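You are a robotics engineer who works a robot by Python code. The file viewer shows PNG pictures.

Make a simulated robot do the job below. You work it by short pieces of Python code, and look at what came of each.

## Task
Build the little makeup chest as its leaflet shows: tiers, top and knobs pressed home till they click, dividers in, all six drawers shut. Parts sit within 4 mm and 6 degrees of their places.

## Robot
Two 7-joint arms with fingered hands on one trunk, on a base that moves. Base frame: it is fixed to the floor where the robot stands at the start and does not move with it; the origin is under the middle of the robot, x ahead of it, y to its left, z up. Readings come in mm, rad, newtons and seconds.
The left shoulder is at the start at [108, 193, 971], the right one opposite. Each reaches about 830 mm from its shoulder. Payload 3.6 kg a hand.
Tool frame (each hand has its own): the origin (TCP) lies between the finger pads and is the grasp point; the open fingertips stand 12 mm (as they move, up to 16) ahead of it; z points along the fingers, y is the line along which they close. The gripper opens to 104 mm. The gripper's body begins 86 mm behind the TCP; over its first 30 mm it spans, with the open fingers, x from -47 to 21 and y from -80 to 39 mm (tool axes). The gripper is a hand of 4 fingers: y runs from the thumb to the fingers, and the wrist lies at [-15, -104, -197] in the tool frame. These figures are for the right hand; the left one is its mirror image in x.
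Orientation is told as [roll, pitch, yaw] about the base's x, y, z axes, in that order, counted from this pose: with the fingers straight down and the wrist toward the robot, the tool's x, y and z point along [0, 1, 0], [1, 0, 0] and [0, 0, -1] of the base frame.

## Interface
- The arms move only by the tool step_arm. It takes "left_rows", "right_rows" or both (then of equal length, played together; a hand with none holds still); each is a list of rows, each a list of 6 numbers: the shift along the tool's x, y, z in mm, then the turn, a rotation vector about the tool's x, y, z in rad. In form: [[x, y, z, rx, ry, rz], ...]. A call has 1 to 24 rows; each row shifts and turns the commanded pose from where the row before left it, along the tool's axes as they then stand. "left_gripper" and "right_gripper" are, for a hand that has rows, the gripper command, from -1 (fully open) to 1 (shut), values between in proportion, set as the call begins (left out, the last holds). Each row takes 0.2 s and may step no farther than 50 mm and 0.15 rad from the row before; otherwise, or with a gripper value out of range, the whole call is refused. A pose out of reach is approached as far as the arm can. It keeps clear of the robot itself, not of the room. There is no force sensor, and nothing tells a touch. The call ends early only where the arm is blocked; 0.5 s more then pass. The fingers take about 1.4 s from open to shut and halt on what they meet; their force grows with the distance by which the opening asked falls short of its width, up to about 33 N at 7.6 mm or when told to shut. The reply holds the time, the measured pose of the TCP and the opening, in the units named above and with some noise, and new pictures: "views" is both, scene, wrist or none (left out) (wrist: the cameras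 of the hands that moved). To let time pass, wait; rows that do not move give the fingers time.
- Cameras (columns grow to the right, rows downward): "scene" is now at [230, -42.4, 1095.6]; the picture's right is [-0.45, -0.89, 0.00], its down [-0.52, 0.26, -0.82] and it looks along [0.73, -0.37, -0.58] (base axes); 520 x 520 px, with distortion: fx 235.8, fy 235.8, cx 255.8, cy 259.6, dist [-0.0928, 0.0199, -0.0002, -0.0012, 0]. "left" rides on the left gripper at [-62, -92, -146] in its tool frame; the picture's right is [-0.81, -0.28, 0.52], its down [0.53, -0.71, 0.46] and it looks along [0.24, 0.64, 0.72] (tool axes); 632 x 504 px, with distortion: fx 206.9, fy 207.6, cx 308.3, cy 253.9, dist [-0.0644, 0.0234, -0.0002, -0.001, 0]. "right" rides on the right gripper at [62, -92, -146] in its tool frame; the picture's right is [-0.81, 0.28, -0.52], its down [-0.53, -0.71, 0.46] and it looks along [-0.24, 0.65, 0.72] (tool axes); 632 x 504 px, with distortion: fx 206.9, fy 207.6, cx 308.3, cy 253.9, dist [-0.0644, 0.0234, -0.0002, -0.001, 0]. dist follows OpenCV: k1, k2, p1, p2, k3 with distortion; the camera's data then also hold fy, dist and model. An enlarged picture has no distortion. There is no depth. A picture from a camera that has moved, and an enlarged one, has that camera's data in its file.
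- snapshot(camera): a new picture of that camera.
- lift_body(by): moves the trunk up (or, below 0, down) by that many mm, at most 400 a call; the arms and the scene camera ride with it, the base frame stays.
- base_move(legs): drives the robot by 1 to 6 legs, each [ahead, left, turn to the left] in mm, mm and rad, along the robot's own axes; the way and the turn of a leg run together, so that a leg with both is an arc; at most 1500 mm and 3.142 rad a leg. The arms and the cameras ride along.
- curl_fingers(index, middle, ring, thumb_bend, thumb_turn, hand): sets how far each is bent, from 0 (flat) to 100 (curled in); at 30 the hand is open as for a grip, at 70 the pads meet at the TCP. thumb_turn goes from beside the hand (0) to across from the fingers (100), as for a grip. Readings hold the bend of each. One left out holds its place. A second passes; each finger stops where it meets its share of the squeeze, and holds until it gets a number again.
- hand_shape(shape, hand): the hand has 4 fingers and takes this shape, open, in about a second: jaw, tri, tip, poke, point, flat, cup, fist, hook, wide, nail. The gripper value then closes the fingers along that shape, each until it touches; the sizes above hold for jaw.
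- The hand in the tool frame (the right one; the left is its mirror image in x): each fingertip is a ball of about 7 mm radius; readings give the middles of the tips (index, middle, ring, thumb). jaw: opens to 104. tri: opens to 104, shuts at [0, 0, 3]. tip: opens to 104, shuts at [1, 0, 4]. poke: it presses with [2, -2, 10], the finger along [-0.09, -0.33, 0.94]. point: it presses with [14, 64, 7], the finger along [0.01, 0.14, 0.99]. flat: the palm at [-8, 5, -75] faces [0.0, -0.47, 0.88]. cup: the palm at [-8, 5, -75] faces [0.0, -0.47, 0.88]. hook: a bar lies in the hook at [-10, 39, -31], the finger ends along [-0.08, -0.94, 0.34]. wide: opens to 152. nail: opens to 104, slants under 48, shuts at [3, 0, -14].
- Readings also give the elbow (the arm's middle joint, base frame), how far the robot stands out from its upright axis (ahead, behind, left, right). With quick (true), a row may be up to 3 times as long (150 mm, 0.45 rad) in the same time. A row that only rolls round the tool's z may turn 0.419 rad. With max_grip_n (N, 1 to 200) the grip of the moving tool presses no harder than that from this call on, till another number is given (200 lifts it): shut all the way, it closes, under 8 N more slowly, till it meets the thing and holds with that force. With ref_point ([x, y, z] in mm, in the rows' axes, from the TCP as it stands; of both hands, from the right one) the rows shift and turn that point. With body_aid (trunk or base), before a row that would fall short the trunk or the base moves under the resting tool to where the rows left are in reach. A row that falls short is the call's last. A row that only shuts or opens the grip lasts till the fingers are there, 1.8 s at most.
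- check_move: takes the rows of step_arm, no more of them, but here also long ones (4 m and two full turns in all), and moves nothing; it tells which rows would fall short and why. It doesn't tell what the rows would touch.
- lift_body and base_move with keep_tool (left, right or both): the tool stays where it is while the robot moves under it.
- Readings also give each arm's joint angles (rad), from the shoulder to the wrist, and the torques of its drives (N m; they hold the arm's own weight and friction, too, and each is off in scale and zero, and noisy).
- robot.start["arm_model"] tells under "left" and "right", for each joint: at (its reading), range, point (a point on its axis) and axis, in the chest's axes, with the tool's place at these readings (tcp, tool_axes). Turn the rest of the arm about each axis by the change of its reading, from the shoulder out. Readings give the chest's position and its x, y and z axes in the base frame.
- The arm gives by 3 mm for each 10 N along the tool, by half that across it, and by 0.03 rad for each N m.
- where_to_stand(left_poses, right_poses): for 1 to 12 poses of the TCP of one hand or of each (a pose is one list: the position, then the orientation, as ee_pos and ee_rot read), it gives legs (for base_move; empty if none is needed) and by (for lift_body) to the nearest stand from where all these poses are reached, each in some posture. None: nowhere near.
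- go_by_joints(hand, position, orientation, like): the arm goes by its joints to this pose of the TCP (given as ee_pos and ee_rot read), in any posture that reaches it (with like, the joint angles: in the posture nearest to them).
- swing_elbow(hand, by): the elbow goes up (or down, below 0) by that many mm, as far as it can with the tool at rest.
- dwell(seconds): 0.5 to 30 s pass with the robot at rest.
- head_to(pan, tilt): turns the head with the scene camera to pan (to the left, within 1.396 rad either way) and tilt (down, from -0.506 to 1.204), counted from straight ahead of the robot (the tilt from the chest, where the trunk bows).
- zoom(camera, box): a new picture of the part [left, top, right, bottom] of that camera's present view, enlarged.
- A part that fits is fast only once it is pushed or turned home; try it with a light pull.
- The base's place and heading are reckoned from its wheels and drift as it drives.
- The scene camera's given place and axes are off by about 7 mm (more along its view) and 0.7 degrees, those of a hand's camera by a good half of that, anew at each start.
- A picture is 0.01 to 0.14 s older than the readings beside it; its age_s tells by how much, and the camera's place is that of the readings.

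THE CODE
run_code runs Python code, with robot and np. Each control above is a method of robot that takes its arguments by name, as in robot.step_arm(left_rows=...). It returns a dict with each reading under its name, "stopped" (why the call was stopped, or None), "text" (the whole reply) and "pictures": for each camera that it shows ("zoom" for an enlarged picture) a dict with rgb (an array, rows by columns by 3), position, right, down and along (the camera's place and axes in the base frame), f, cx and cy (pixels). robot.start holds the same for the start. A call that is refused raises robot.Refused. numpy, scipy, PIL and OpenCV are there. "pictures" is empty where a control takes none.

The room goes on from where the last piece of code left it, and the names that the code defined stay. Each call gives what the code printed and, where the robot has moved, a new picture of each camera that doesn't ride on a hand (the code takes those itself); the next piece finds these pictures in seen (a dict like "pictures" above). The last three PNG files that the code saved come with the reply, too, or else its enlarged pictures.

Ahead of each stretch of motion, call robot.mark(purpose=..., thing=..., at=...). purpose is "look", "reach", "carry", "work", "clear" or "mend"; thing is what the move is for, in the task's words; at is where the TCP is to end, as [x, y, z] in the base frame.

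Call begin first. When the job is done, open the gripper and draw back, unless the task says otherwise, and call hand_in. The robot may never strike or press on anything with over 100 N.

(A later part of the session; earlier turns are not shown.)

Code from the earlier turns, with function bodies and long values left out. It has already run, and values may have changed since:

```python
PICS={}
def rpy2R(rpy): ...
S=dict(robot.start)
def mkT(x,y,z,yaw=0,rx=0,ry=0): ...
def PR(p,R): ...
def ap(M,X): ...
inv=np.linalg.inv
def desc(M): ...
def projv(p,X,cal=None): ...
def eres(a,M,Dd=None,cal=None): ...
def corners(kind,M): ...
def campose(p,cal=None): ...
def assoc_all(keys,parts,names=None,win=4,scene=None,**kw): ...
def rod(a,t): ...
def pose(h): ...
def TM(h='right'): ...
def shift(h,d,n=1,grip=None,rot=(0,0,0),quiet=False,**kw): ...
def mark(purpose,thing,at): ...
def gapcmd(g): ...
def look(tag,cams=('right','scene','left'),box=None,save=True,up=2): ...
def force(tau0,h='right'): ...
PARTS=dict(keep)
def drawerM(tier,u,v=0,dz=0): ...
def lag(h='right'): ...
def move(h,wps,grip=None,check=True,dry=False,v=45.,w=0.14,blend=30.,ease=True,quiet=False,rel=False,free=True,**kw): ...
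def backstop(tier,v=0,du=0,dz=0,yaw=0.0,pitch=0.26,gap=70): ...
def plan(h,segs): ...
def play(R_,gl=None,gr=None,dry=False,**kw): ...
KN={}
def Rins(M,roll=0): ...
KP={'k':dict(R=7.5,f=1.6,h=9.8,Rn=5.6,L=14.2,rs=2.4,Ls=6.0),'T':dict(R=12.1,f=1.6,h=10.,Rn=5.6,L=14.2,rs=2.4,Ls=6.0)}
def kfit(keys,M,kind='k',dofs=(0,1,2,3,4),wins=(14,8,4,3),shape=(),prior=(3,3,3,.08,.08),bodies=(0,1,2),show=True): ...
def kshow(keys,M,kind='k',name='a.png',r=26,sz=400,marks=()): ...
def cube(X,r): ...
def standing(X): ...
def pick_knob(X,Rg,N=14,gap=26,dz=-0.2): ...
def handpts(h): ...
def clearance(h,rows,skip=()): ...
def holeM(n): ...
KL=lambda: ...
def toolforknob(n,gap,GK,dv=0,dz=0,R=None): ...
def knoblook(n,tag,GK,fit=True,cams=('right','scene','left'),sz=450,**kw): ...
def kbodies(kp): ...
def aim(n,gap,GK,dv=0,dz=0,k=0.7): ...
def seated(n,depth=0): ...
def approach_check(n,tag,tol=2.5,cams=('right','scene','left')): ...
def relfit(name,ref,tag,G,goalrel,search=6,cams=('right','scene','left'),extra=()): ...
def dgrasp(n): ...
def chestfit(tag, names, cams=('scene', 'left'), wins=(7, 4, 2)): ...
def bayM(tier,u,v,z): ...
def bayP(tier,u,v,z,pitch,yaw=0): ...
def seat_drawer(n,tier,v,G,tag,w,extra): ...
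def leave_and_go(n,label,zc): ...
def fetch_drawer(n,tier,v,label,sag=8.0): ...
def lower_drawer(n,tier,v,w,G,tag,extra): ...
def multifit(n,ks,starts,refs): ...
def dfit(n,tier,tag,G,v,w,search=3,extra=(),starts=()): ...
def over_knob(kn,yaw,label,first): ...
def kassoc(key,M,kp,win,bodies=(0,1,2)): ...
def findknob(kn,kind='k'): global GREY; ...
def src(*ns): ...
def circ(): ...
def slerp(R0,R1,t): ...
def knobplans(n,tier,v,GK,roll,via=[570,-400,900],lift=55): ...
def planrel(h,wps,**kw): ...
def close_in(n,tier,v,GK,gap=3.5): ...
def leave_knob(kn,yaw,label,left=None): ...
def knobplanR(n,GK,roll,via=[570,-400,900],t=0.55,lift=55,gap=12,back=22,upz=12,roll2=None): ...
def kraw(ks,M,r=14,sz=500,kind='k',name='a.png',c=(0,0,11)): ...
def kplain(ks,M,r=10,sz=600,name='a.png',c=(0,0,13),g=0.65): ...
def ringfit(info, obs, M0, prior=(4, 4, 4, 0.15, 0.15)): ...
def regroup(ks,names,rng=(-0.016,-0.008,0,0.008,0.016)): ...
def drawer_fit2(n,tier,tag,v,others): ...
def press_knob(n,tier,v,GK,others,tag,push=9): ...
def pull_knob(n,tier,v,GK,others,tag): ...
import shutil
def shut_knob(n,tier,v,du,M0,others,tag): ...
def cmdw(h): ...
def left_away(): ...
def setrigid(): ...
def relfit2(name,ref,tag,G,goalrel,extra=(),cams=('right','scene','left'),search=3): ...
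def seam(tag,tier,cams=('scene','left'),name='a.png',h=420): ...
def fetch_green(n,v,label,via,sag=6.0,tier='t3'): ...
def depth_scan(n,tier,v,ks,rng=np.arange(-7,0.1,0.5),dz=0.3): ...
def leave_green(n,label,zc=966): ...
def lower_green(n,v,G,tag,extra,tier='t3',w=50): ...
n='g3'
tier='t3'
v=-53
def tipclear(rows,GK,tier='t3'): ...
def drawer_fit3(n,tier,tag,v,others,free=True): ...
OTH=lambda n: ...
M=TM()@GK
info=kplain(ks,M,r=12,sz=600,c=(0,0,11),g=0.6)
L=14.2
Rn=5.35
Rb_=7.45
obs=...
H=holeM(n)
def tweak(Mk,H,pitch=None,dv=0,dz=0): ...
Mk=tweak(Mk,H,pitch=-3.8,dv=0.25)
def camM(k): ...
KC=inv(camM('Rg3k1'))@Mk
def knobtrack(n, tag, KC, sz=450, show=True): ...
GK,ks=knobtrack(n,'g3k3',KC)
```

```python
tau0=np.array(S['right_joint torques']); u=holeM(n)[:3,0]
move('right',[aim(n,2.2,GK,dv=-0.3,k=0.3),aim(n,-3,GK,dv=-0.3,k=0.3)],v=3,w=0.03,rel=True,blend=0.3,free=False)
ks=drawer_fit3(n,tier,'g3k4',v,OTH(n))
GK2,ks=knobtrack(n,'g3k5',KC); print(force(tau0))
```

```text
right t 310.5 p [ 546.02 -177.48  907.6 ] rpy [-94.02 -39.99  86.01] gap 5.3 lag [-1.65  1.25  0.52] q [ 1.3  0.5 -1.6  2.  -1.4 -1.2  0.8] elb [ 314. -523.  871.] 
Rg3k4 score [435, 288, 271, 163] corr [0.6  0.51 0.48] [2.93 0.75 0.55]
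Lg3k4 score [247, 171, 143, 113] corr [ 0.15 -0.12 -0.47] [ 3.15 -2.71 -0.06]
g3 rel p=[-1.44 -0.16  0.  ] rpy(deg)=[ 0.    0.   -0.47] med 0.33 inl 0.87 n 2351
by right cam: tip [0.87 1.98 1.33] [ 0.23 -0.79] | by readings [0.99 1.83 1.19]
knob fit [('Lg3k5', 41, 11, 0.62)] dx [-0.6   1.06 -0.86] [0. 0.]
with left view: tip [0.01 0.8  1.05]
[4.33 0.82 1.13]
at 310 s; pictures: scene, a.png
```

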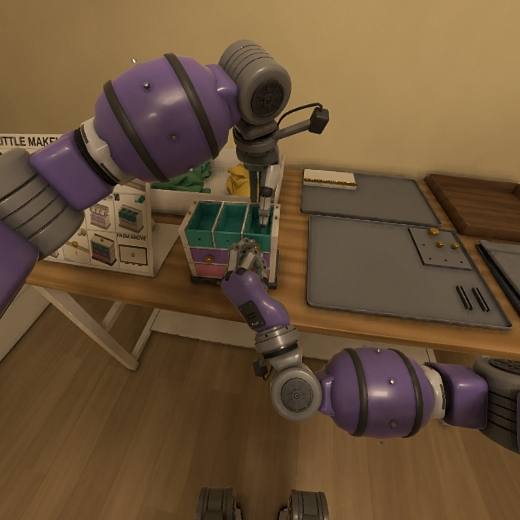

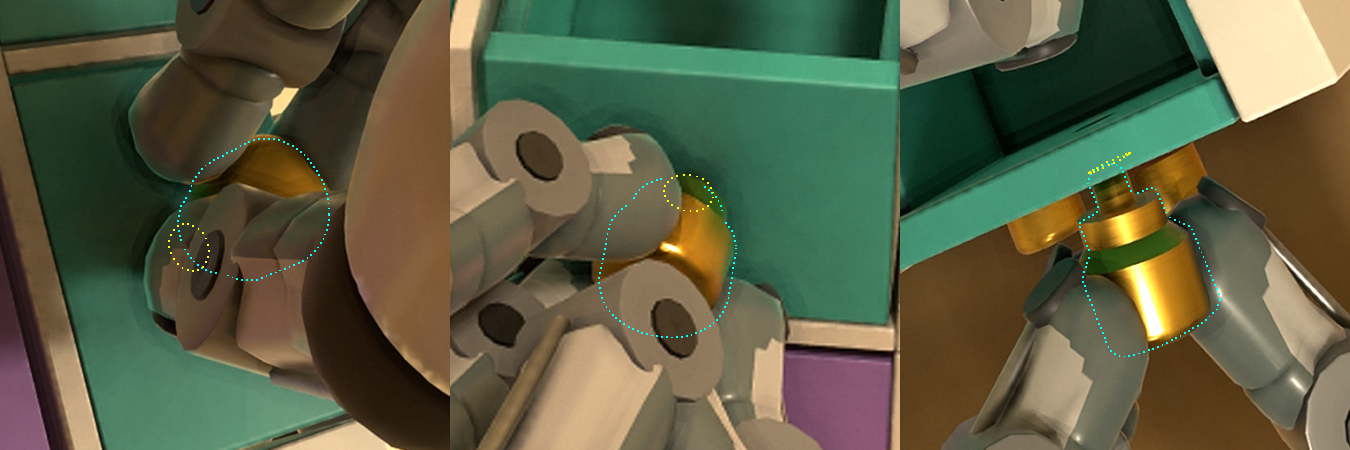

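```python
shift('right',np.array([0,-1.7,-1.5])-u*0.6,n=2)
ks=drawer_fit3(n,tier,'g3k6',v,OTH(n))
GK2,ks=knobtrack(n,'g3k7',KC); print(force(tau0))
```

```text
right t 311.4 p [ 546.61 -178.09  906.8 ] rpy [-94.14 -39.99  86.12] gap 5.8 lag [-0.46  2.29  1.22] q [ 1.3  0.5 -1.6  2.  -1.4 -1.2  0.8] elb [ 314. -525.  870.] 
Rg3k6 score [449, 319, 266, 172] corr [ 0.77  0.57 -0.52] [-0.23  0.06 -1.28]
Lg3k6 score [262, 184, 143, 126] corr [ 0.05 -0.37 -0.45] [ 2.18 -2.13 -0.46]
g3 rel p=[-1.4  -0.38  0.  ] rpy(deg)=[ 0.    0.   -0.17] med 0.32 inl 0.88 n 2353
by right cam: tip [0.97 1.28 0.44] [-0.01 -0.7 ] | by readings [1.6  1.74 0.42]
knob fit [('Lg3k7', 43, 11, 0.42)] dx [-0.28  0.58 -0.83] [0. 0.]
with left view: tip [0.14 0.65 0.33]
[ 3.84 -0.22 -0.91]
at 311 s; pictures: scene, a.png
```

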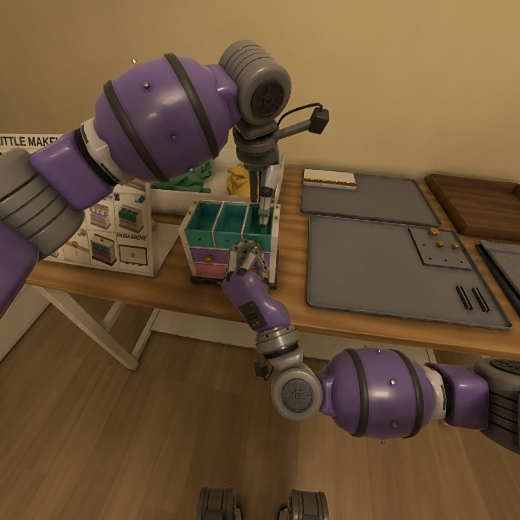

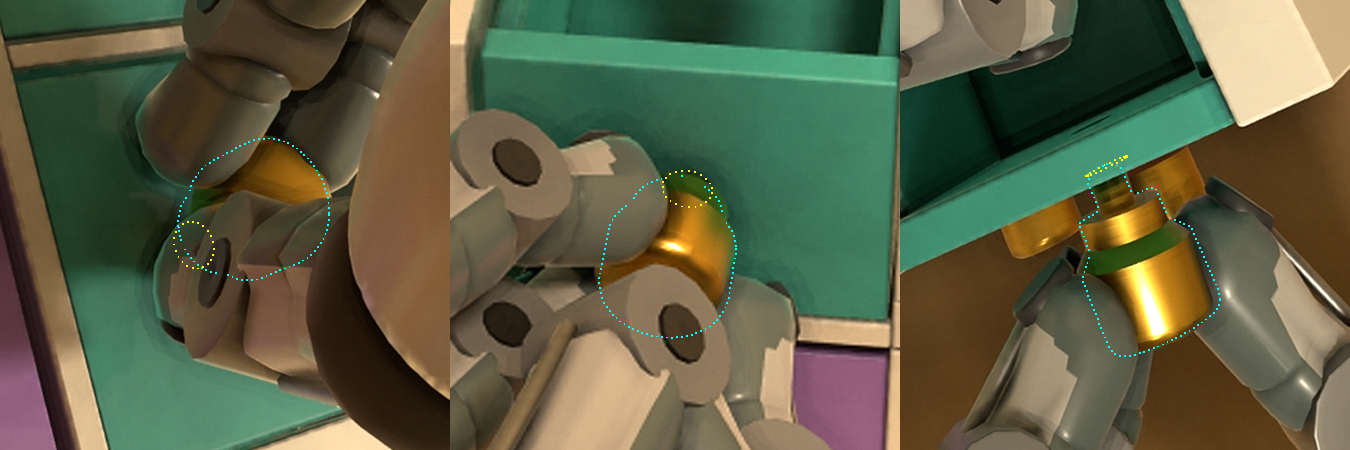

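```python
print(S['right_fingertips'],circ(),S['right_bend'],lag())
M=TM()@GK2; info=kplain(ks,M,r=14,sz=600,c=(0,0,13),g=0.6)
```

```text
[[8.7, 3.4, 2.6], [-6.5, 12.3, 3.3], [-25.1, -4.2, -65.8], [-2.7, -11.8, 1.8]] (array([-3.22,  0.47]), np.float64(12.278280558343166)) [71.0, 66.0, 100.0, 67.0, 100.0] [-0.46  2.29  1.22]
Rg3k7 cam dir in knob frame [-0.61 -0.06 -0.79] world [-0.8  -0.05 -0.59]
Sg3k7 cam dir in knob frame [ 0.63  0.27 -0.73] world [-0.73 -0.03  0.68]
Lg3k7 cam dir in knob frame [0.78 0.62 0.08] world [ 0.06 -0.39  0.92]
at 311 s; pictures: a.png
```

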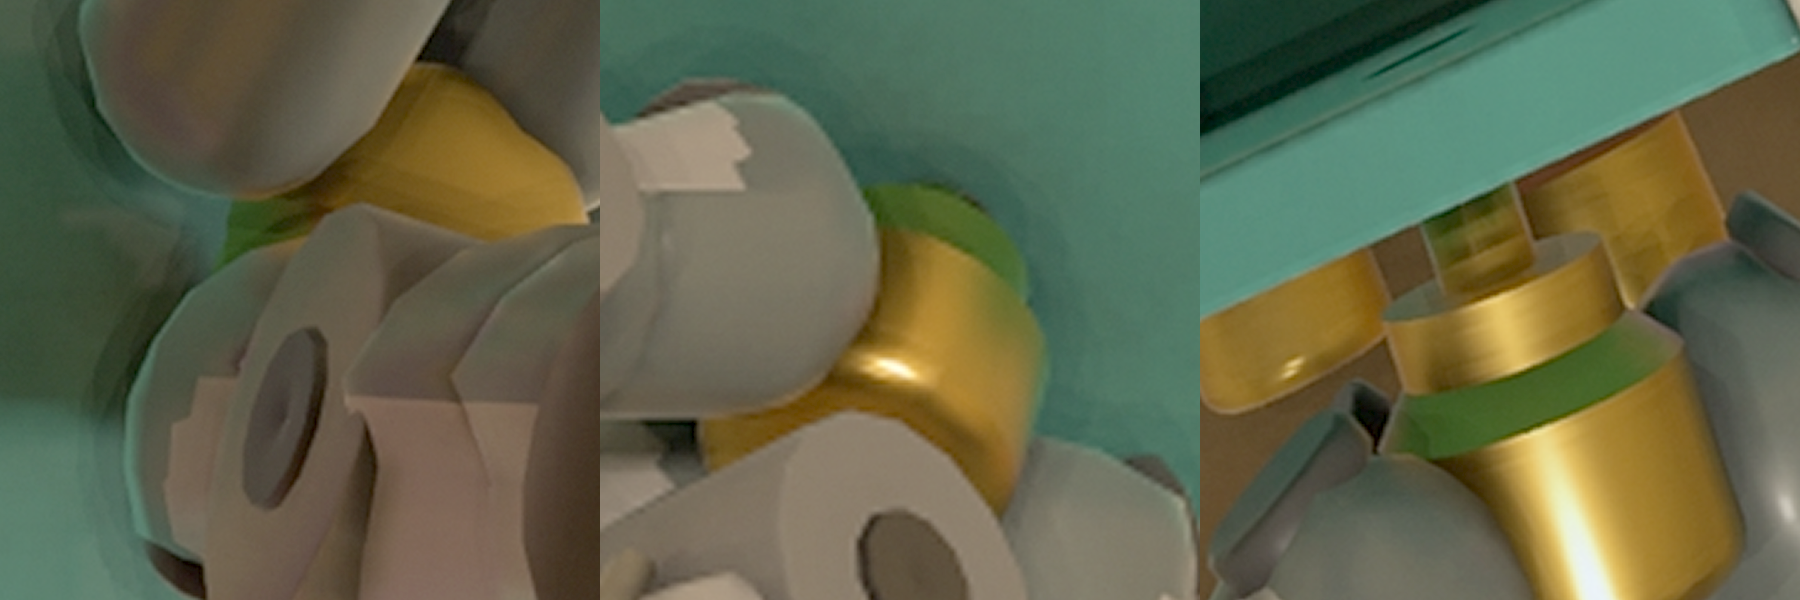

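```python
obs=[(2,(267,205),0,L+3.55),(2,(292,277),0,L),(2,(300,296),Rn,L),(2,(325,372),Rn,10.9),(2,(345,427),Rb_,8.7),(2,(483,345),Rb_,8.7),(2,(545,535),Rb_,0.8),
     (1,(280,188),Rn,L),(1,(325,183),Rn,L),(1,(385,210),Rn,L),(1,(422,255),Rn,L),(1,(428,290),Rn,L),(1,(300,232),Rb_,8.7),(1,(360,250),Rb_,8.7),(1,(420,295),Rb_,8.7),(1,(446,350),Rb_,8.7),(1,(98,430),Rb_,1.5),
     (0,(430,62),Rb_,1.2),(0,(475,85),Rb_,1.2)]
Mk=ringfit(info,obs,M); H=holeM(n)
print('tip',ap(inv(H)@Mk,[0,0,KL()]),'collar',ap(inv(H)@Mk,[0,0,L]),'axis',np.degrees((inv(H)@Mk)[1:3,2]),desc(inv(TM())@Mk))
kraw(ks,Mk)
k=ks[2]; q,s=info[2][1:3]; print('model inner mouth in left tile',(projv(PICS[k],ap(H,[5,0,0]))[0]-q+s)*300/s,' seen (220,53)')
```

```text
[-0.5 -2.2  0.4  0.   1.1 -0.1 -1.5 -0.1 -0.   0.4 -0.9 -0.5 -0.3 -0.2  0.  -0.1  0.1  0.7 -1.2  0.   2.4  0.2 -0.  -0.  -0.4 -0.1]
tip [-0.05 -0.21  1.27] collar [-4.64  0.09  1.33] axis [-3.77 -0.64] p=[-6.96  0.16 -1.59] rpy(deg)=[ -0.52  -4.1  124.46]
model inner mouth in left tile [214.21  54.12]  seen (220,53)
at 311 s; pictures: a.png
```

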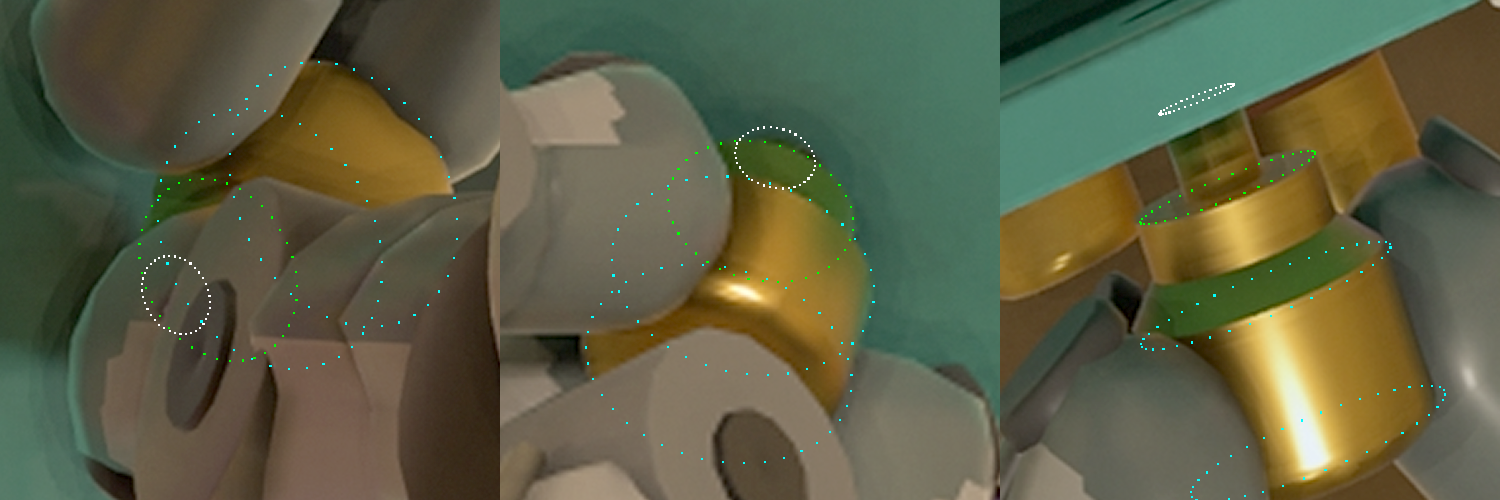

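```python
GK=inv(TM())@Mk; KC=inv(camM(ks[0]))@Mk
shift('right',np.array([0,0.5,-1.7])-u*0.3,n=2)
ks=drawer_fit3(n,tier,'g3k8',v,OTH(n))
GK2,ks=knobtrack(n,'g3k9',KC); print(force(tau0),S['right_fingertips'])
```

```text
right t 312.3 p [ 547.97 -180.81  903.8 ] rpy [-94.02 -39.99  86.01] gap 4.2 lag [ 1.19 -0.97 -0.08] q [ 1.3  0.5 -1.6  2.  -1.4 -1.2  0.8] elb [ 314. -523.  872.] 
Rg3k8 score [426, 257, 223, 161] corr [1.6  0.78 0.25] [-1.02  4.37 -2.73]
Lg3k8 score [263, 178, 142, 121] corr [-0.03 -0.46 -0.48] [ 1.95 -2.06 -0.77]
g3 rel p=[-1.4  -0.39  0.  ] rpy(deg)=[ 0.    0.   -0.28] med 0.32 inl 0.88 n 2340
by right cam: tip [ 1.42 -1.42 -0.41] [-3.81 -0.59] | by readings [ 1.51 -2.91 -1.75]
knob fit [('Lg3k9', 29, 0, 0.39)] dx [ 0.35 -0.94  1.33] [0. 0.]
with left view: tip [ 2.82 -0.51 -0.33]
[-0.54 -0.7  -0.48] [[8.2, 3.6, 2.9], [-6.0, 11.9, 4.5], [-25.1, -4.2, -65.8], [-1.2, -11.2, 3.4]]
at 312 s; pictures: scene, a.png
```

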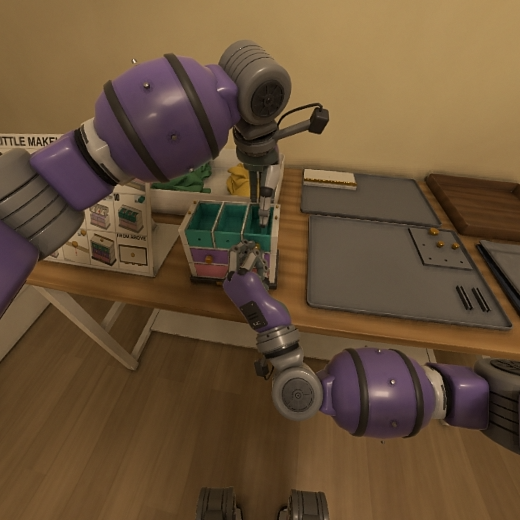

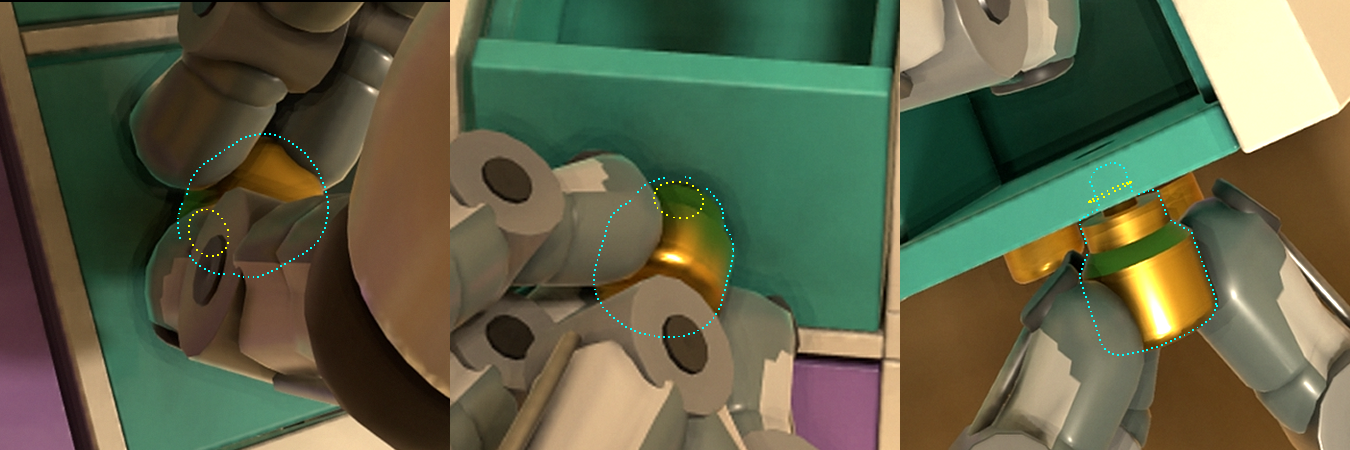

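```python
def press_g(n,v,tag,push):
    u=holeM(n)[:3,0]; shift('right',u*push,n=4); F=force(tau0); print('force',F,S['right_fingertips'],'left lag',lag('left'))
    ks=drawer_fit3(n,'t3',tag+'a',v,OTH(n)); GK2,ks=knobtrack(n,tag+'b',KC,sz=380); return F@u
F=press_g(n,v,'g3k10',10.5)
```

```text
right t 313.3 p [ 551.28 -179.97  906.1 ] rpy [-94.25 -39.94  86.29] gap 5.8 lag [-5.96  0.7   2.24] q [ 1.3  0.5 -1.6  2.  -1.4 -1.2  0.8] elb [ 318. -524.  872.] 
force [13.99  3.02 -2.36] [[7.7, 4.1, 2.4], [-5.5, 11.4, 4.2], [-25.1, -4.2, -65.8], [-0.3, -10.8, 3.4]] left lag [-1.31  0.33 -0.66]
Rg3k10a score [436, 305, 240, 152] corr [0.49 0.46 0.74] [-1.15 -0.65  0.06]
Lg3k10a score [245, 145, 113, 89] corr [-0.06  0.82 -0.09] [-4.06  3.65 -0.94]
g3 rel p=[-1.4  -0.03  0.  ] rpy(deg)=[ 0.   0.  -0.4] med 0.31 inl 0.89 n 2331
by right cam: tip [ 5.07 -1.11  0.22] [-3.48 -0.65] | by readings [ 4.76 -2.22  0.61]
knob fit [('Lg3k10b', 32, 0, 0.3)] dx [ 0.61 -0.77 -0.21] [0. 0.]
with left view: tip [ 4.92 -0.2   0.61]
at 313 s; pictures: scene, a.png
```

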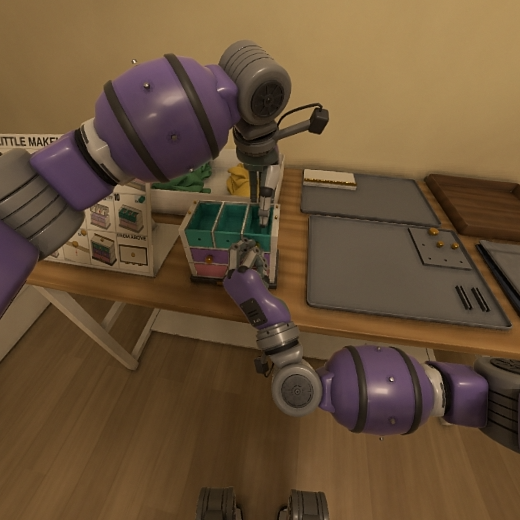

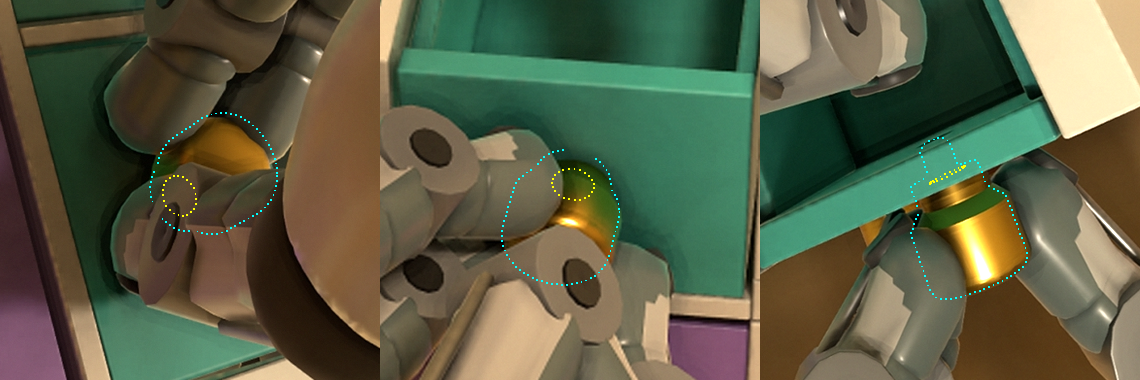

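```python
def pull_g(n,v,tag,tier='t3'):
    u=holeM(n)[:3,0]; d=-lag()@u+5; p0=pose('right')[0]; M0=PARTS[n][1].copy()
    shift('right',-u*d,n=3); mv=(pose('right')[0]-p0)@u; print('moved',mv,force(tau0))
    Cn=np.vstack([corners(*PARTS[n]),corners(*PARTS[tier])]); ks=look(tag+'a',('right','scene','left'),box=np.vstack([Cn+[0,0,8],Cn-[0,0,30]]),save=False)
    regroup([k for k in ks if k[0]!='S'],[tier]+list(OTH(n)),rng=(-0.012,-0.004,0.004,0.012)); sc=[]
    for du in np.arange(-7,1.1,0.5):
        PARTS[n]=(PARTS[n][0],M0@mkT(du,0,0)); As=assoc_all(ks,PARTS,names=[n],win=2.5); e=np.concatenate([eres(x,PARTS[n][1]) for x in As]); sc.append((int(np.exp(-e**2/1.5).sum()),du))
    du=max(sc)[1]; print('drawer followed by',du,[s[0] for s in sc]); PARTS[n]=(PARTS[n][0],M0@mkT(du,0,0))
    knobtrack(n,tag+'b',KC,sz=380); return du,M0,mv
du,M0,mv=pull_g(n,v,'g3k11')
```

```text
right t 314.4 p [ 546.21 -178.28  904.2 ] rpy [-94.02 -39.76  85.95] gap 5.5 lag [-0.07  1.47  0.29] q [ 1.3  0.5 -1.6  2.  -1.4 -1.2  0.8] elb [ 316. -520.  873.] 
moved -5.190967476829326 [-2.03 -0.74 -1.61]
Rg3k11a score [411, 248, 229, 155] corr [0.77 0.92 0.55] [-0.84  0.32 -0.41]
Lg3k11a score [225, 144, 111, 86] corr [-0.48  0.77 -0.11] [-1.06  3.08 -3.31]
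drawer followed by -3.5 [103, 106, 96, 104, 102, 95, 114, 145, 127, 130, 122, 99, 101, 104, 98, 98, 99]
by right cam: tip [ 3.78 -0.92 -1.43] [-3.79 -0.7 ] | by readings [ 3.07 -0.99 -1.33]
knob fit [('Lg3k11b', 9, 0, 0.62)] dx [ 0.34 -0.3  -0.72] [0. 0.]
with left view: tip [ 3.09 -0.5  -1.18]
at 314 s; pictures: scene, a.png
```

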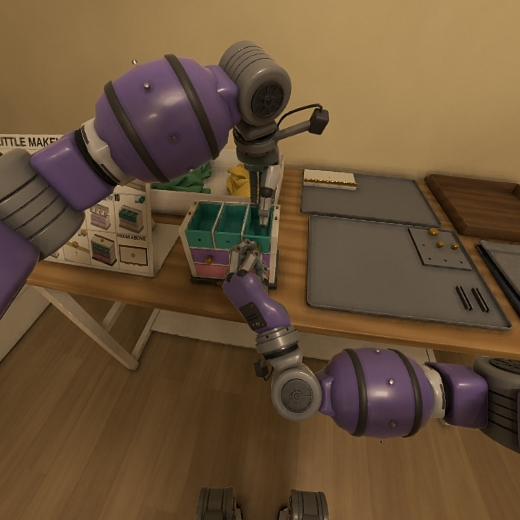

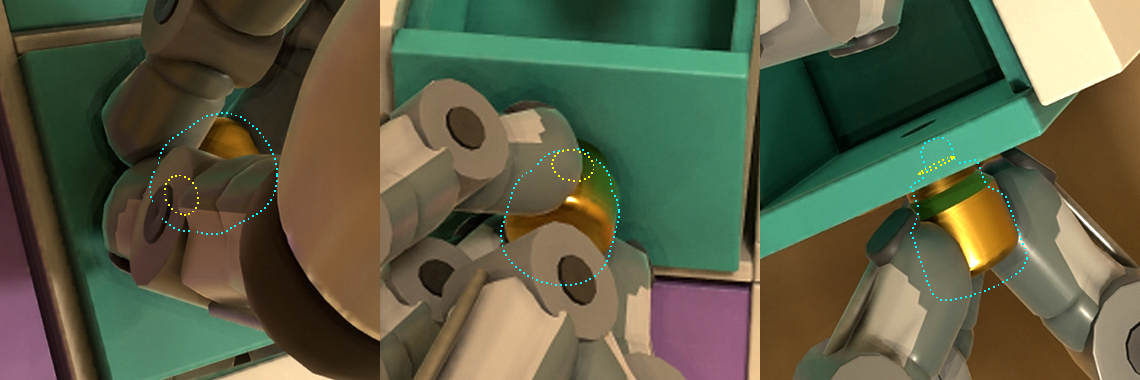

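```python
def finish_g(n,v,M0,mv,tag):
    u=M0[:3,0]; shift('right',u*(-mv+1.2),n=2); PARTS[n]=(PARTS[n][0],M0); print(force(tau0))
    ks=drawer_fit3(n,'t3',tag,v,OTH(n)); return (inv(drawerM('t3',0,v))@PARTS[n][1])[0,3]
def leave_knob(kn,yaw,label,left=None,via=[570,-400,925]):
    p,R=pose('right'); u=PARTS['t3'][1][:3,0]
    mark('clear','knob',p-u*28)
    shift('right',-u*1.5,n=1,grip=gapcmd(26),max_grip_n=200,quiet=True); shift('right',[0,0,0],n=1,quiet=True)
    print(S['right_finger_gap'])
    g=KN[kn]+[0.4,-2.7,0]; Rg=rpy2R([0,0,yaw]); mark('reach',label,g)
    p,R=cmdw('right')
    rr=plan('right',[([(p-u*16,R)],dict(v=16,w=0.1,blend=5,ease=False)),([(p-u*32+[0,-6,5],R),(via,slerp(R,Rg,0.5)),(g+[-15,25,70],Rg),(g+[0,0,38],Rg)],dict(v=45,w=0.14,blend=22))])
    R_={'right':rr}
    if left is not None: R_['left']=plan('left',left); clearance('left',R_['left'])
    clearance('right',rr); play(R_); return Rg
def left_step(v):
    pl,Rl=cmdw('left'); pb,Rb=backstop('t3',v,du=7); u=PARTS['t3'][1][:3,0]
    return [([(pl+u*7+[0,0,4],Rl),(pl+u*7+[0,8,22],Rl),(pb+[0,-8,20],Rb),(pb,Rb)],dict(v=12,w=0.1,blend=8))]
d=finish_g(n,v,M0,mv,'g3k12')
if d>-2.8:
    Rg=leave_knob('k5',0.6,'knob for the middle green drawer',left_step(0))
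    X=findknob('k5')
```

```text
right t 315.4 p [ 549.69 -179.24  904.  ] rpy [-94.02 -40.05  86.06] gap 5.1 lag [-2.96  1.02  0.1 ] q [ 1.3  0.5 -1.6  2.  -1.4 -1.2  0.8] elb [ 318. -523.  875.] 
[ 4.11  1.23 -1.38]
Rg3k12 score [405, 311, 242, 182] corr [ 0.43 -0.04  0.32] [-2.66  5.87  0.43]
Lg3k12 score [233, 152, 119, 106] corr [-0.34  0.54 -0.01] [-2.64  2.81 -2.85]
g3 rel p=[-1.56  0.68  0.  ] rpy(deg)=[ 0.    0.   -0.58] med 0.31 inl 0.89 n 2390
26.7
left clearance (mm,row,pt) {'t3': (18, 8, 10), 'g3': (29, 0, 10), 'g2': (27, 8, 10), 'g1': (35, 8, 8)}
right clearance (mm,row,pt) {}
right t 320.5 p [ 698.36 -655.82  847.2 ] rpy [ 0.    0.17 34.44] gap 27.1 lag [0.51 1.09 1.61] q [ 2.   0.9 -1.3  0.6  1.9 -1.2 -1. ] elb [ 353. -615. 1053.] 
left t 320.5 p [ 637.92 -143.13  932.2 ] rpy [-0.17 14.84 -4.18] gap 71.8 lag [-0.65  1.22 -0.02] q [ 2.1  0.5 -1.2  1.5  1.2 -1.6  0.9] elb [ 406.  103. 1070.] 
knob fit [('Rkk5', 99, 0, 0.4)] dx [1.77 3.58 0.  ] [0. 0.]
knob fit [('Skk5', 101, 0, 0.58)] dx [0.47 3.13 0.  ] [0. 0.]
[array([ 1.77, -3.58,  0.  ]), array([ 0.47, -3.13,  0.  ])]
at 320 s; pictures: scene, b.png
```

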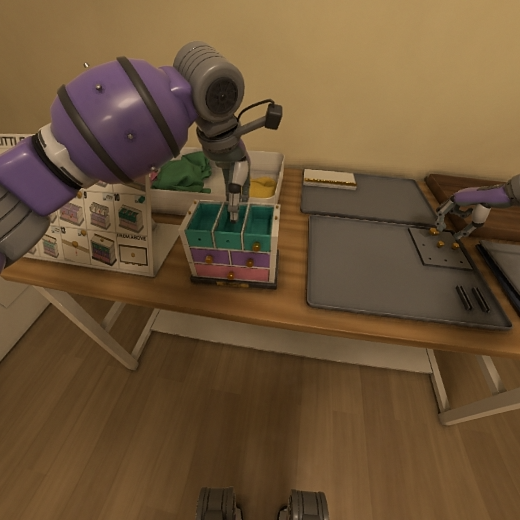

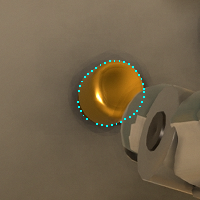

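```python
X=KN['k5']+[1.1,-3.4,0]
def pick2(X,Rg):
    pick_knob(X-Rg[:,0]*1.3,Rg,dz=0.2); GK=inv(TM())@standing(X); print(circ(),desc(GK))
    c=circ()[0]; GK[:3,3]=[c[0]-1.5,c[1],0.8]; return GK
GK0=pick2(X,Rg)
n='g2'; tier='t3'; v=0
rr=knobplanR(n,GK0,0.7,via=[580,-400,925],upz=16,back=26); print(tipclear(rr,GK0)); clearance('right',rr); play({'right':rr},dry=True)
ks=look('k5g',cams=('right','scene'),box=cube(X,22),save=False); kshow(ks,standing(X),sz=250)
```

```text
right t 321.9 p [ 701.5  -659.27  806.1 ] rpy [-0.11  0.29 34.33] gap 27.1 lag [1.43 0.26 0.43] q [ 1.9  0.8 -1.2  0.5  1.9 -1.1 -1.1] elb [ 361. -597. 1036.] 
[[9.0, 10.2, 3.9], [-8.9, 5.7, 4.3], [-24.5, -7.3, -55.4], [0.0, -13.7, 3.7]] 5.7
(array([ 2.28, -0.91]), np.float64(12.98802603466018)) p=[ 1.71  0.24 -0.8 ] rpy(deg)=[  0.22   0.12 124.27]
[[-12.0, -239.0, 25.0], [-26.0, -198.0, 27.0], [-40.0, -158.0, 30.0], [-54.0, -118.0, 33.0], [-68.0, -77.0, 35.0], [-81.0, -37.0, 37.0], [-70.0, -11.0, 28.0], [-62.0, 0.0, 23.0]]
right clearance (mm,row,pt) {}
18 rows every row is in reach
at 323 s; pictures: scene, a.png
```

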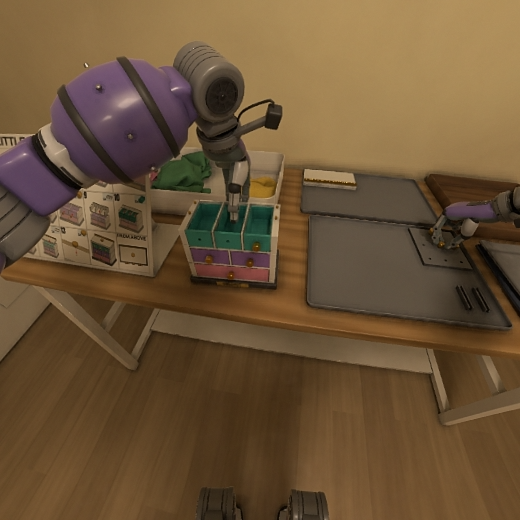

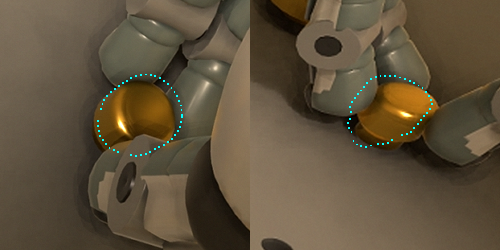

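```python
GK0[:3,3]=[1.5,-1.0,0.8]
rr=knobplanR(n,GK0,0.8,via=[555,-400,915],upz=14,back=30); print(tipclear(rr,GK0)); clearance('right',rr)
mark('carry','knob for the middle green drawer',toolforknob(n,-4,GK0,R=Rins(holeM(n),0.8))[0])
play({'right':rr}); GK=GK0
print(circ(), S['right_fingertips'])
ks=drawer_fit3(n,tier,'g2k0',v,OTH(n))
GK,ks=knoblook(n,'g2k1',GK); shutil.copy('a.png','b.png')
M=TM()@GK; info=kplain(ks,M,r=12,sz=600,c=(0,0,11),g=0.6)
```

```text
[[-34.0, -244.0, 15.0], [-44.0, -203.0, 19.0], [-55.0, -161.0, 23.0], [-65.0, -119.0, 27.0], [-76.0, -78.0, 32.0], [-85.0, -36.0, 35.0], [-71.0, -10.0, 28.0], [-62.0, 0.0, 23.0]]
right clearance (mm,row,pt) {}
18 rows right hand would fall short: row 12 (row 12: joint 4 at its end (1 is at the shoulder); short by 33.0 mm and 0.087 rad; another posture of the arm reaches the last pose; with body_aid the robot looks for a place from which the rows are in reach)
Traceback (most recent call last):
  File "code193", line 4, in <module>
    play({'right':rr}); GK=GK0
    ~~~~^^^^^^^^^^^^^^
  File "code74", line 13, in play
    raise RuntimeError('not in reach')
RuntimeError: not in reach
at 323 s; pictures: scene
```

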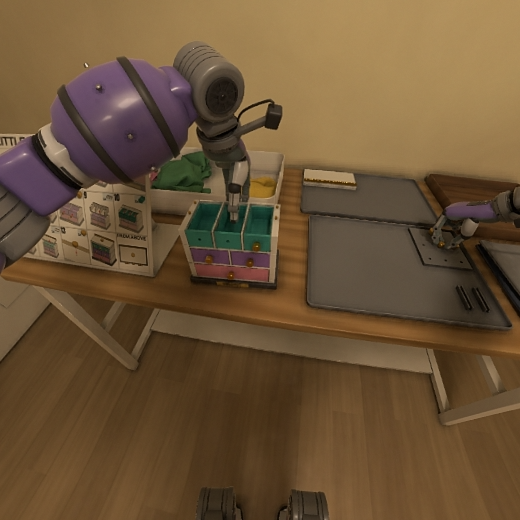

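```python
def knobplanG(n,v,GK,roll,via=[590,-400,915],t=0.55,gap=12):
    p,R=pose('right'); Ra=Rins(holeM(n),roll); T=lambda g,dv,dz: toolforknob(n,g,GK,dv,dz,R=Ra)
    return plan('right',[([(p+[0,0,14],R)],dict(v=10,w=0.14,blend=5,ease=False)),([(p+[0,0,55],R),(via,slerp(R,Ra,t)),T(27,-105-v,6),T(30,-28,6),T(gap,0,0)],dict(v=45,w=0.14,blend=18))])
rr=knobplanG(n,v,GK0,0.8); print(tipclear(rr,GK0)); clearance('right',rr)
play({'right':rr}); GK=GK0
print(circ(), S['right_fingertips'])
ks=drawer_fit3(n,tier,'g2k0',v,OTH(n))
GK,ks=knoblook(n,'g2k1',GK); shutil.copy('a.png','b.png')
M=TM()@GK; info=kplain(ks,M,r=12,sz=600,c=(0,0,11),g=0.6)
```

```text
[[-20.0, -212.0, 18.0], [-35.0, -182.0, 21.0], [-51.0, -152.0, 24.0], [-67.0, -122.0, 27.0], [-77.0, -82.0, 29.0], [-79.0, -40.0, 29.0], [-70.0, -12.0, 25.0], [-62.0, 0.0, 23.0]]
right clearance (mm,row,pt) {}
right t 327.5 p [ 535.23 -129.79  913.7 ] rpy [-90.07 -45.72  85.72] gap 2.8 lag [ 0.05 -0.06  0.92] q [ 1.   0.3 -1.3  2.  -1.4 -1.   0.8] elb [ 265. -472.  820.] 
(array([1.96, 2.03]), np.float64(11.563042358528431)) [[8.3, 11.7, 4.8], [-9.6, 1.7, 2.8], [-25.5, -3.5, -65.4], [1.1, -9.5, 2.0]]
Rg2k0 score [464, 312, 293, 231] corr [0.39 0.25 0.65] [-2.12  1.78 -2.35]
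Lg2k0 score [356, 252, 213, 191] corr [ 0.18 -0.06 -0.82] [-1.09  1.73 -0.4 ]
g2 rel p=[-1.44 -0.13  0.  ] rpy(deg)=[ 0.    0.   -0.03] med 0.33 inl 0.83 n 2571
knob fit [('Rg2k1', 30, 0, 1.05), ('Lg2k1', 54, 21, 0.64)] dx [ 1.74 -0.41 -0.47] [-7.2  8.8]
tip in hole frame [-12.74  -0.65   5.34] axis yaw,pitch [-5.41  9.97] | GK p [1.81 0.39 0.42] axis [-0.19  0.06  0.98]
Rg2k1 cam dir in knob frame [-0.43  0.11 -0.9 ] world [-0.83 -0.04 -0.55]
Sg2k1 cam dir in knob frame [ 0.73  0.41 -0.54] world [-0.71 -0.16  0.68]
Lg2k1 cam dir in knob frame [0.78 0.49 0.39] world [ 0.18 -0.39  0.91]
at 327 s; pictures: scene, b.png, a.png
```

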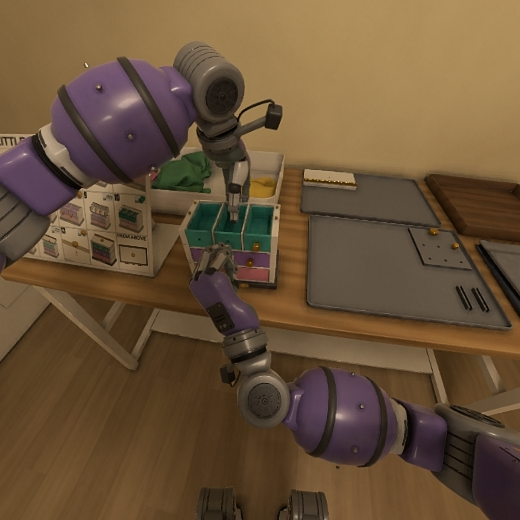

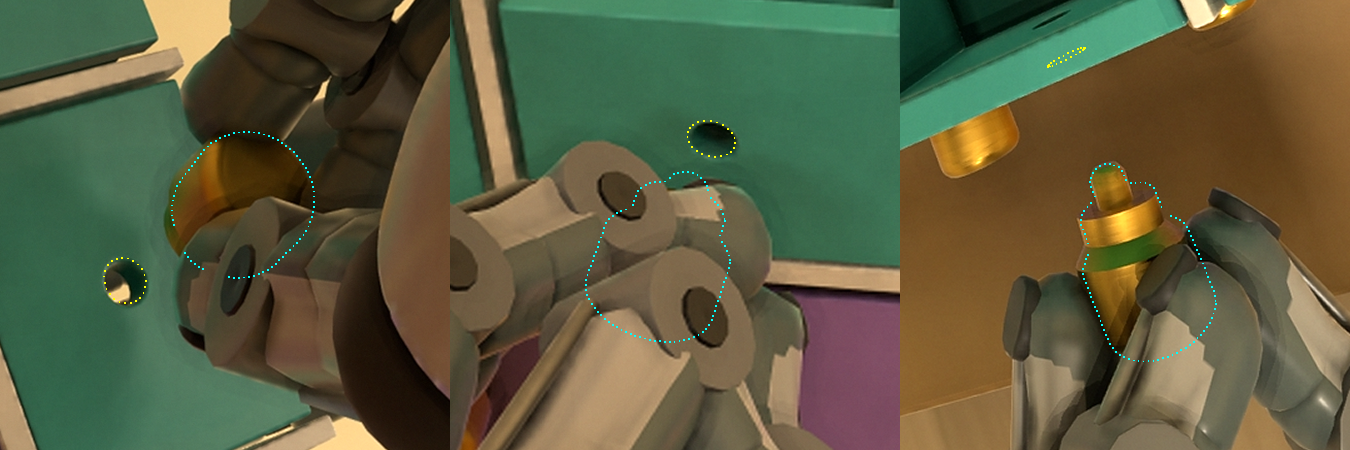

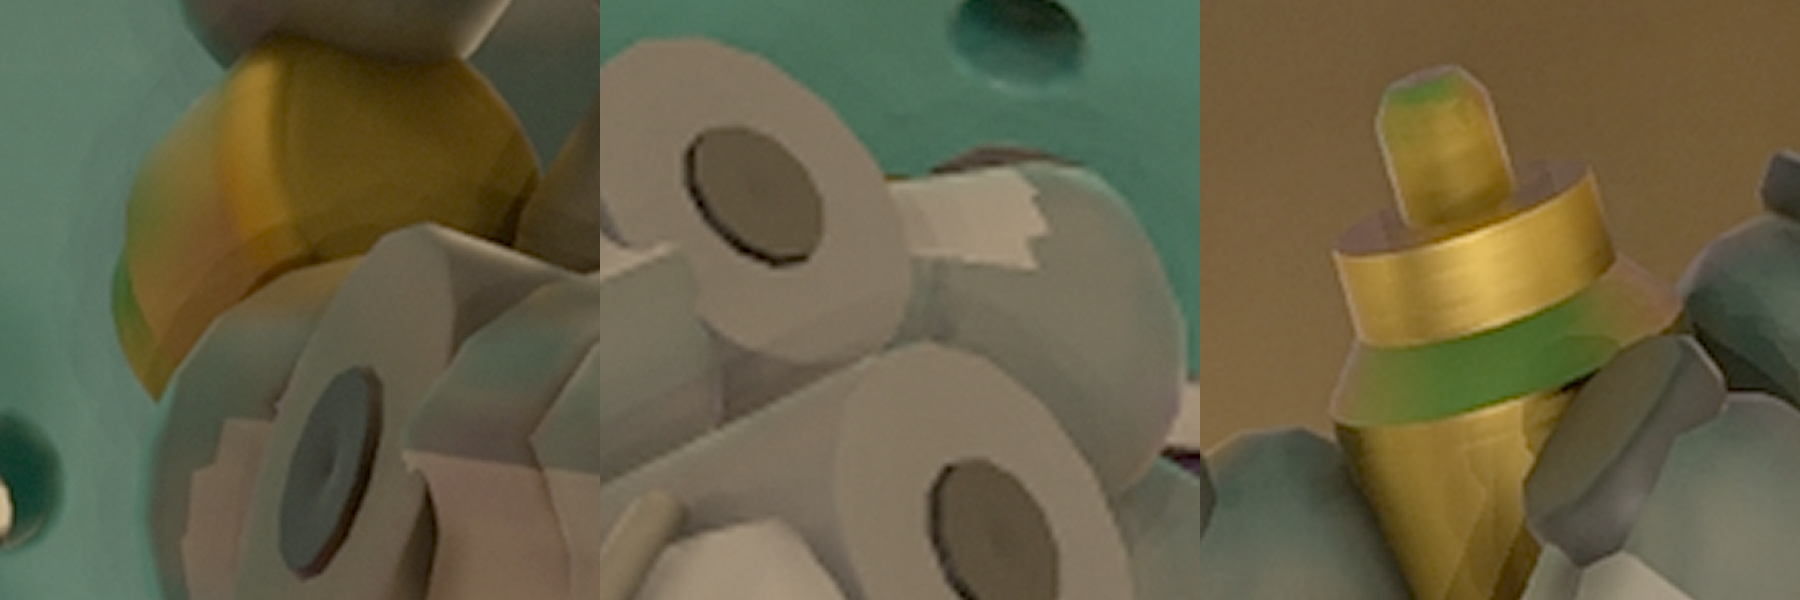

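```python
obs=[(2,(222,80),0,L+5.2),(2,(263,210),0,L),(2,(270,240),Rn,L),(2,(295,328),Rn,10.9),(2,(315,398),Rb_,8.7),(2,(132,410),Rb_,8.7),(2,(485,305),Rb_,8.7),(2,(215,590),Rb_,0.8),
     (0,(113,300),Rn,L),(0,(122,350),Rn,L),(0,(150,392),Rn,L),(0,(127,215),Rb_,8.7),(0,(140,170),Rb_,8.7),(0,(130,285),Rb_,8.7),(0,(158,345),Rb_,8.7),(0,(490,85),Rb_,1.0),(0,(538,165),Rb_,1.0)]
Mk=ringfit(info,obs,M); H=holeM(n)
print('tip',ap(inv(H)@Mk,[0,0,KL()]),'collar',ap(inv(H)@Mk,[0,0,L]),'axis',np.degrees((inv(H)@Mk)[1:3,2]),desc(inv(TM())@Mk))
kraw(ks,Mk)
for i,X_ in ((0,[0,0,0]),(1,[0,0,0])):
    k=ks[i]; q,s=info[i][1:3]; print('model hole in tile',i,(projv(PICS[k],ap(H,X_))[0]-q+s)*300/s)
```

```text
[-0.2 -6.  -0.2 -2.3  1.1 -1.3 -4.2 -0.8  0.3  2.5  0.2  0.   0.5  1.   1.4 -0.3 -0.8  1.2  0.8  0.3 -0.3  0.  -0.2 -1.4]
tip [-12.56  -0.33   2.59] collar [-17.1    0.4    2.73] axis [-9.   -1.77] p=[2.12 2.23 0.47] rpy(deg)=[ -8.54  -3.21 125.4 ]
model hole in tile 0 [ -4.09 473.16]
model hole in tile 1 [411.45  32.29]
at 327 s; pictures: a.png
```

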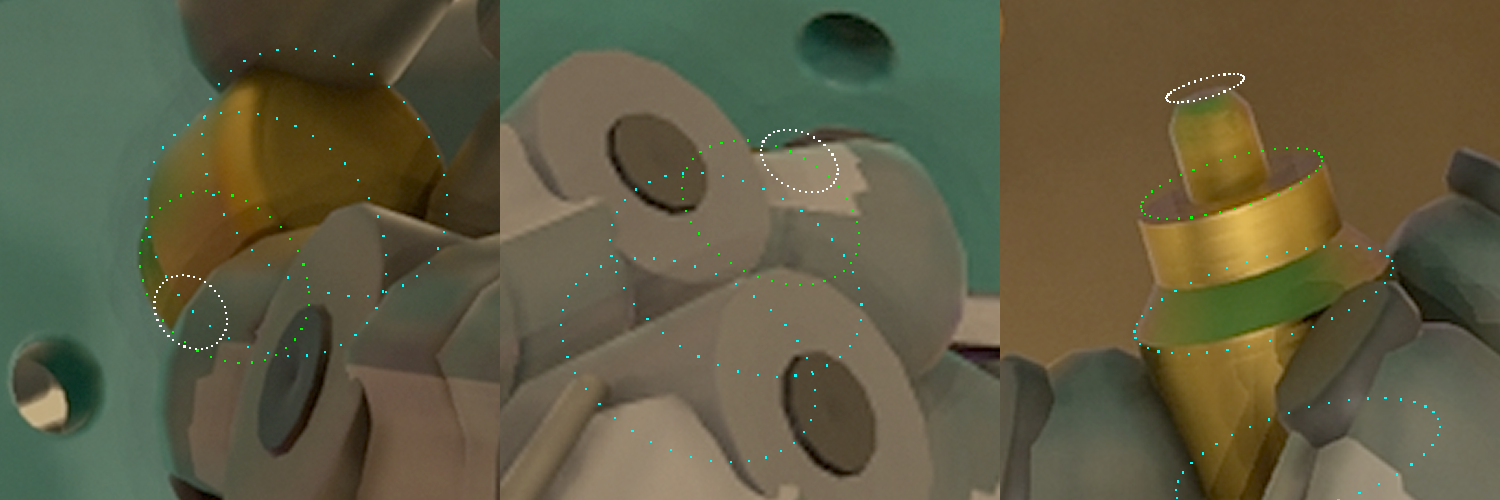

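```python
hb,hc_=9.2,11.0
def fixobs(obs): return [(i,xy,r,(L+4.6 if r==0 and z>L+4 else hb if abs(z-8.7)<.01 else hc_ if abs(z-10.9)<.01 else z)) for i,xy,r,z in obs]
Mk=ringfit(info,fixobs(obs),M); H=holeM(n)
print('tip',ap(inv(H)@Mk,[0,0,KL()]),'collar',ap(inv(H)@Mk,[0,0,L]),'axis',np.degrees((inv(H)@Mk)[1:3,2]),desc(inv(TM())@Mk))
KP['k'].update(h=9.2,hc=11.0)
kraw(ks,Mk); k=ks[0]
print(KP['k'])
```

```text
[ 0.7 -2.6 -0.3 -2.2  0.7 -1.  -1.5  0.   0.6  1.6 -0.7 -0.7 -0.1  1.5  1.3  0.6  0.4  1.7  1.3  0.4 -0.3  0.  -0.3 -1.4]
tip [-12.52  -0.44   2.86] collar [-17.05   0.33   2.96] axis [-9.56 -1.27] p=[2.09 2.35 0.54] rpy(deg)=[ -9.17  -2.79 125.41]
{'R': 7.45, 'f': 1.5, 'h': 9.2, 'hc': 11.0, 'Rn': 5.3, 'L': 14.2, 'rs': 2.3, 'Ls': 4.6, 'c': 0.9, 'c2': 1.0}
at 327 s; pictures: a.png
```

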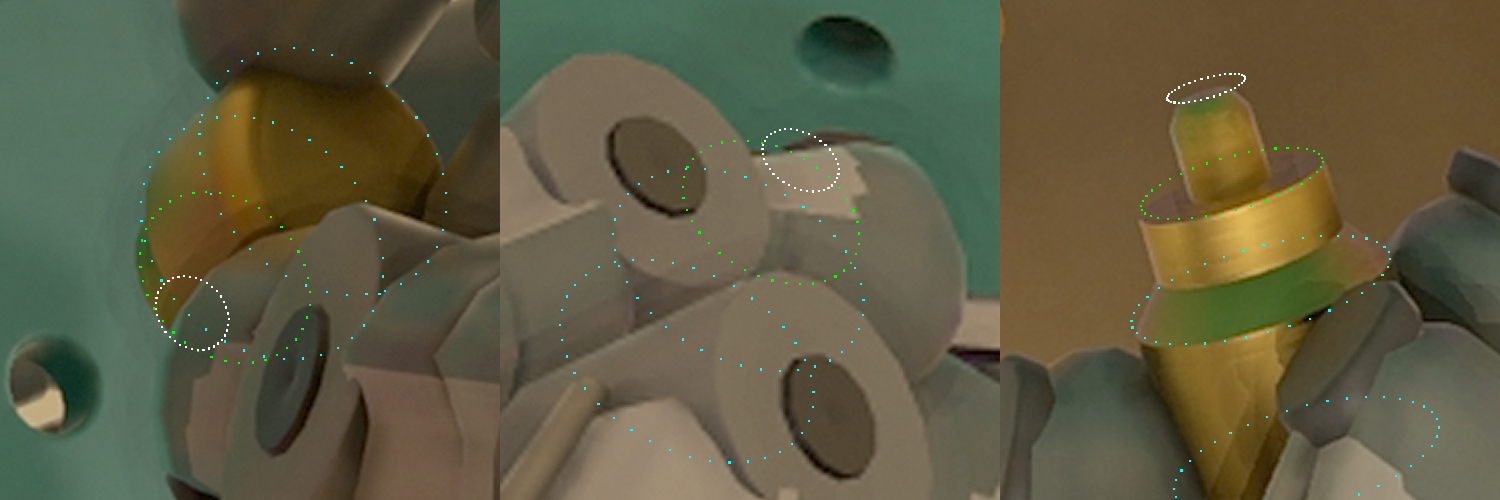

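```python
Mk=H@mkT(-0.4,0,-0.6)@inv(H)@Mk; GK=inv(TM())@Mk; KC=inv(camM(ks[0]))@Mk
def close_in(n,tier,v,GK,gap=3.5,k=0.85):
    mark('work','knob into green drawer',toolforknob(n,-4,GK,R=pose('right')[1])[0])
    play({'left':planrel('left',[backstop(tier,v,du=-0.5)],v=4,w=0.03),'right':planrel('right',[aim(n,gap,GK,k=k)],v=5,w=0.05)})
close_in(n,tier,v,GK)
ks=drawer_fit3(n,tier,'g2k2',v,OTH(n))
GK,ks=knobtrack(n,'g2k3',KC); shutil.copy('a.png','b.png'); print(S['right_fingertips'])
M=TM()@GK; info=kplain(ks,M,r=14,sz=600,c=(0,0,15),g=0.6)
```

```text
left t 328.9 p [ 633.07 -145.94  932.5 ] rpy [ 0.29 14.9  -4.01] gap 72.0 lag [ 0.74 -0.29  0.18] q [ 2.1  0.5 -1.2  1.5  1.2 -1.6  0.9] elb [ 408.  108. 1070.] 
right t 328.9 p [ 544.35 -134.14  911.  ] rpy [-91.62 -45.84  95.4 ] gap 3.7 lag [-0.17 -1.07  0.59] q [ 1.1  0.4 -1.3  2.  -1.5 -0.9  1. ] elb [ 283. -504.  837.] 
Rg2k2 score [445, 313, 253, 204] corr [ 0.66  0.38 -0.37] [-1.02  0.16 -0.98]
Lg2k2 score [362, 228, 186, 137] corr [ 1.18 -0.53 -0.24] [0.29 6.18 0.1 ]
g2 rel p=[-1.39 -0.14  0.  ] rpy(deg)=[ 0.    0.   -0.09] med 0.32 inl 0.85 n 2492
by right cam: tip [-4.04 -0.11 -0.26] [-1.01 -0.23] | by readings [-3.74 -1.36 -0.09]
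knob fit [('Lg2k3', 69, 25, 0.78)] dx [-0.03 -0.11 -0.74] [0. 0.]
with left view: tip [-4.78  0.01 -0.31]
[[8.3, 11.7, 4.8], [-8.7, 3.2, 2.4], [-25.5, -3.5, -65.4], [-0.7, -9.8, 1.7]]
Rg2k3 cam dir in knob frame [-0.59  0.15 -0.79] world [-0.81 -0.17 -0.56]
Sg2k3 cam dir in knob frame [ 0.63  0.33 -0.7 ] world [-0.72 -0.16  0.68]
Lg2k3 cam dir in knob frame [0.85 0.52 0.12] world [ 0.09 -0.39  0.92]
at 329 s; pictures: scene, b.png, a.png
```

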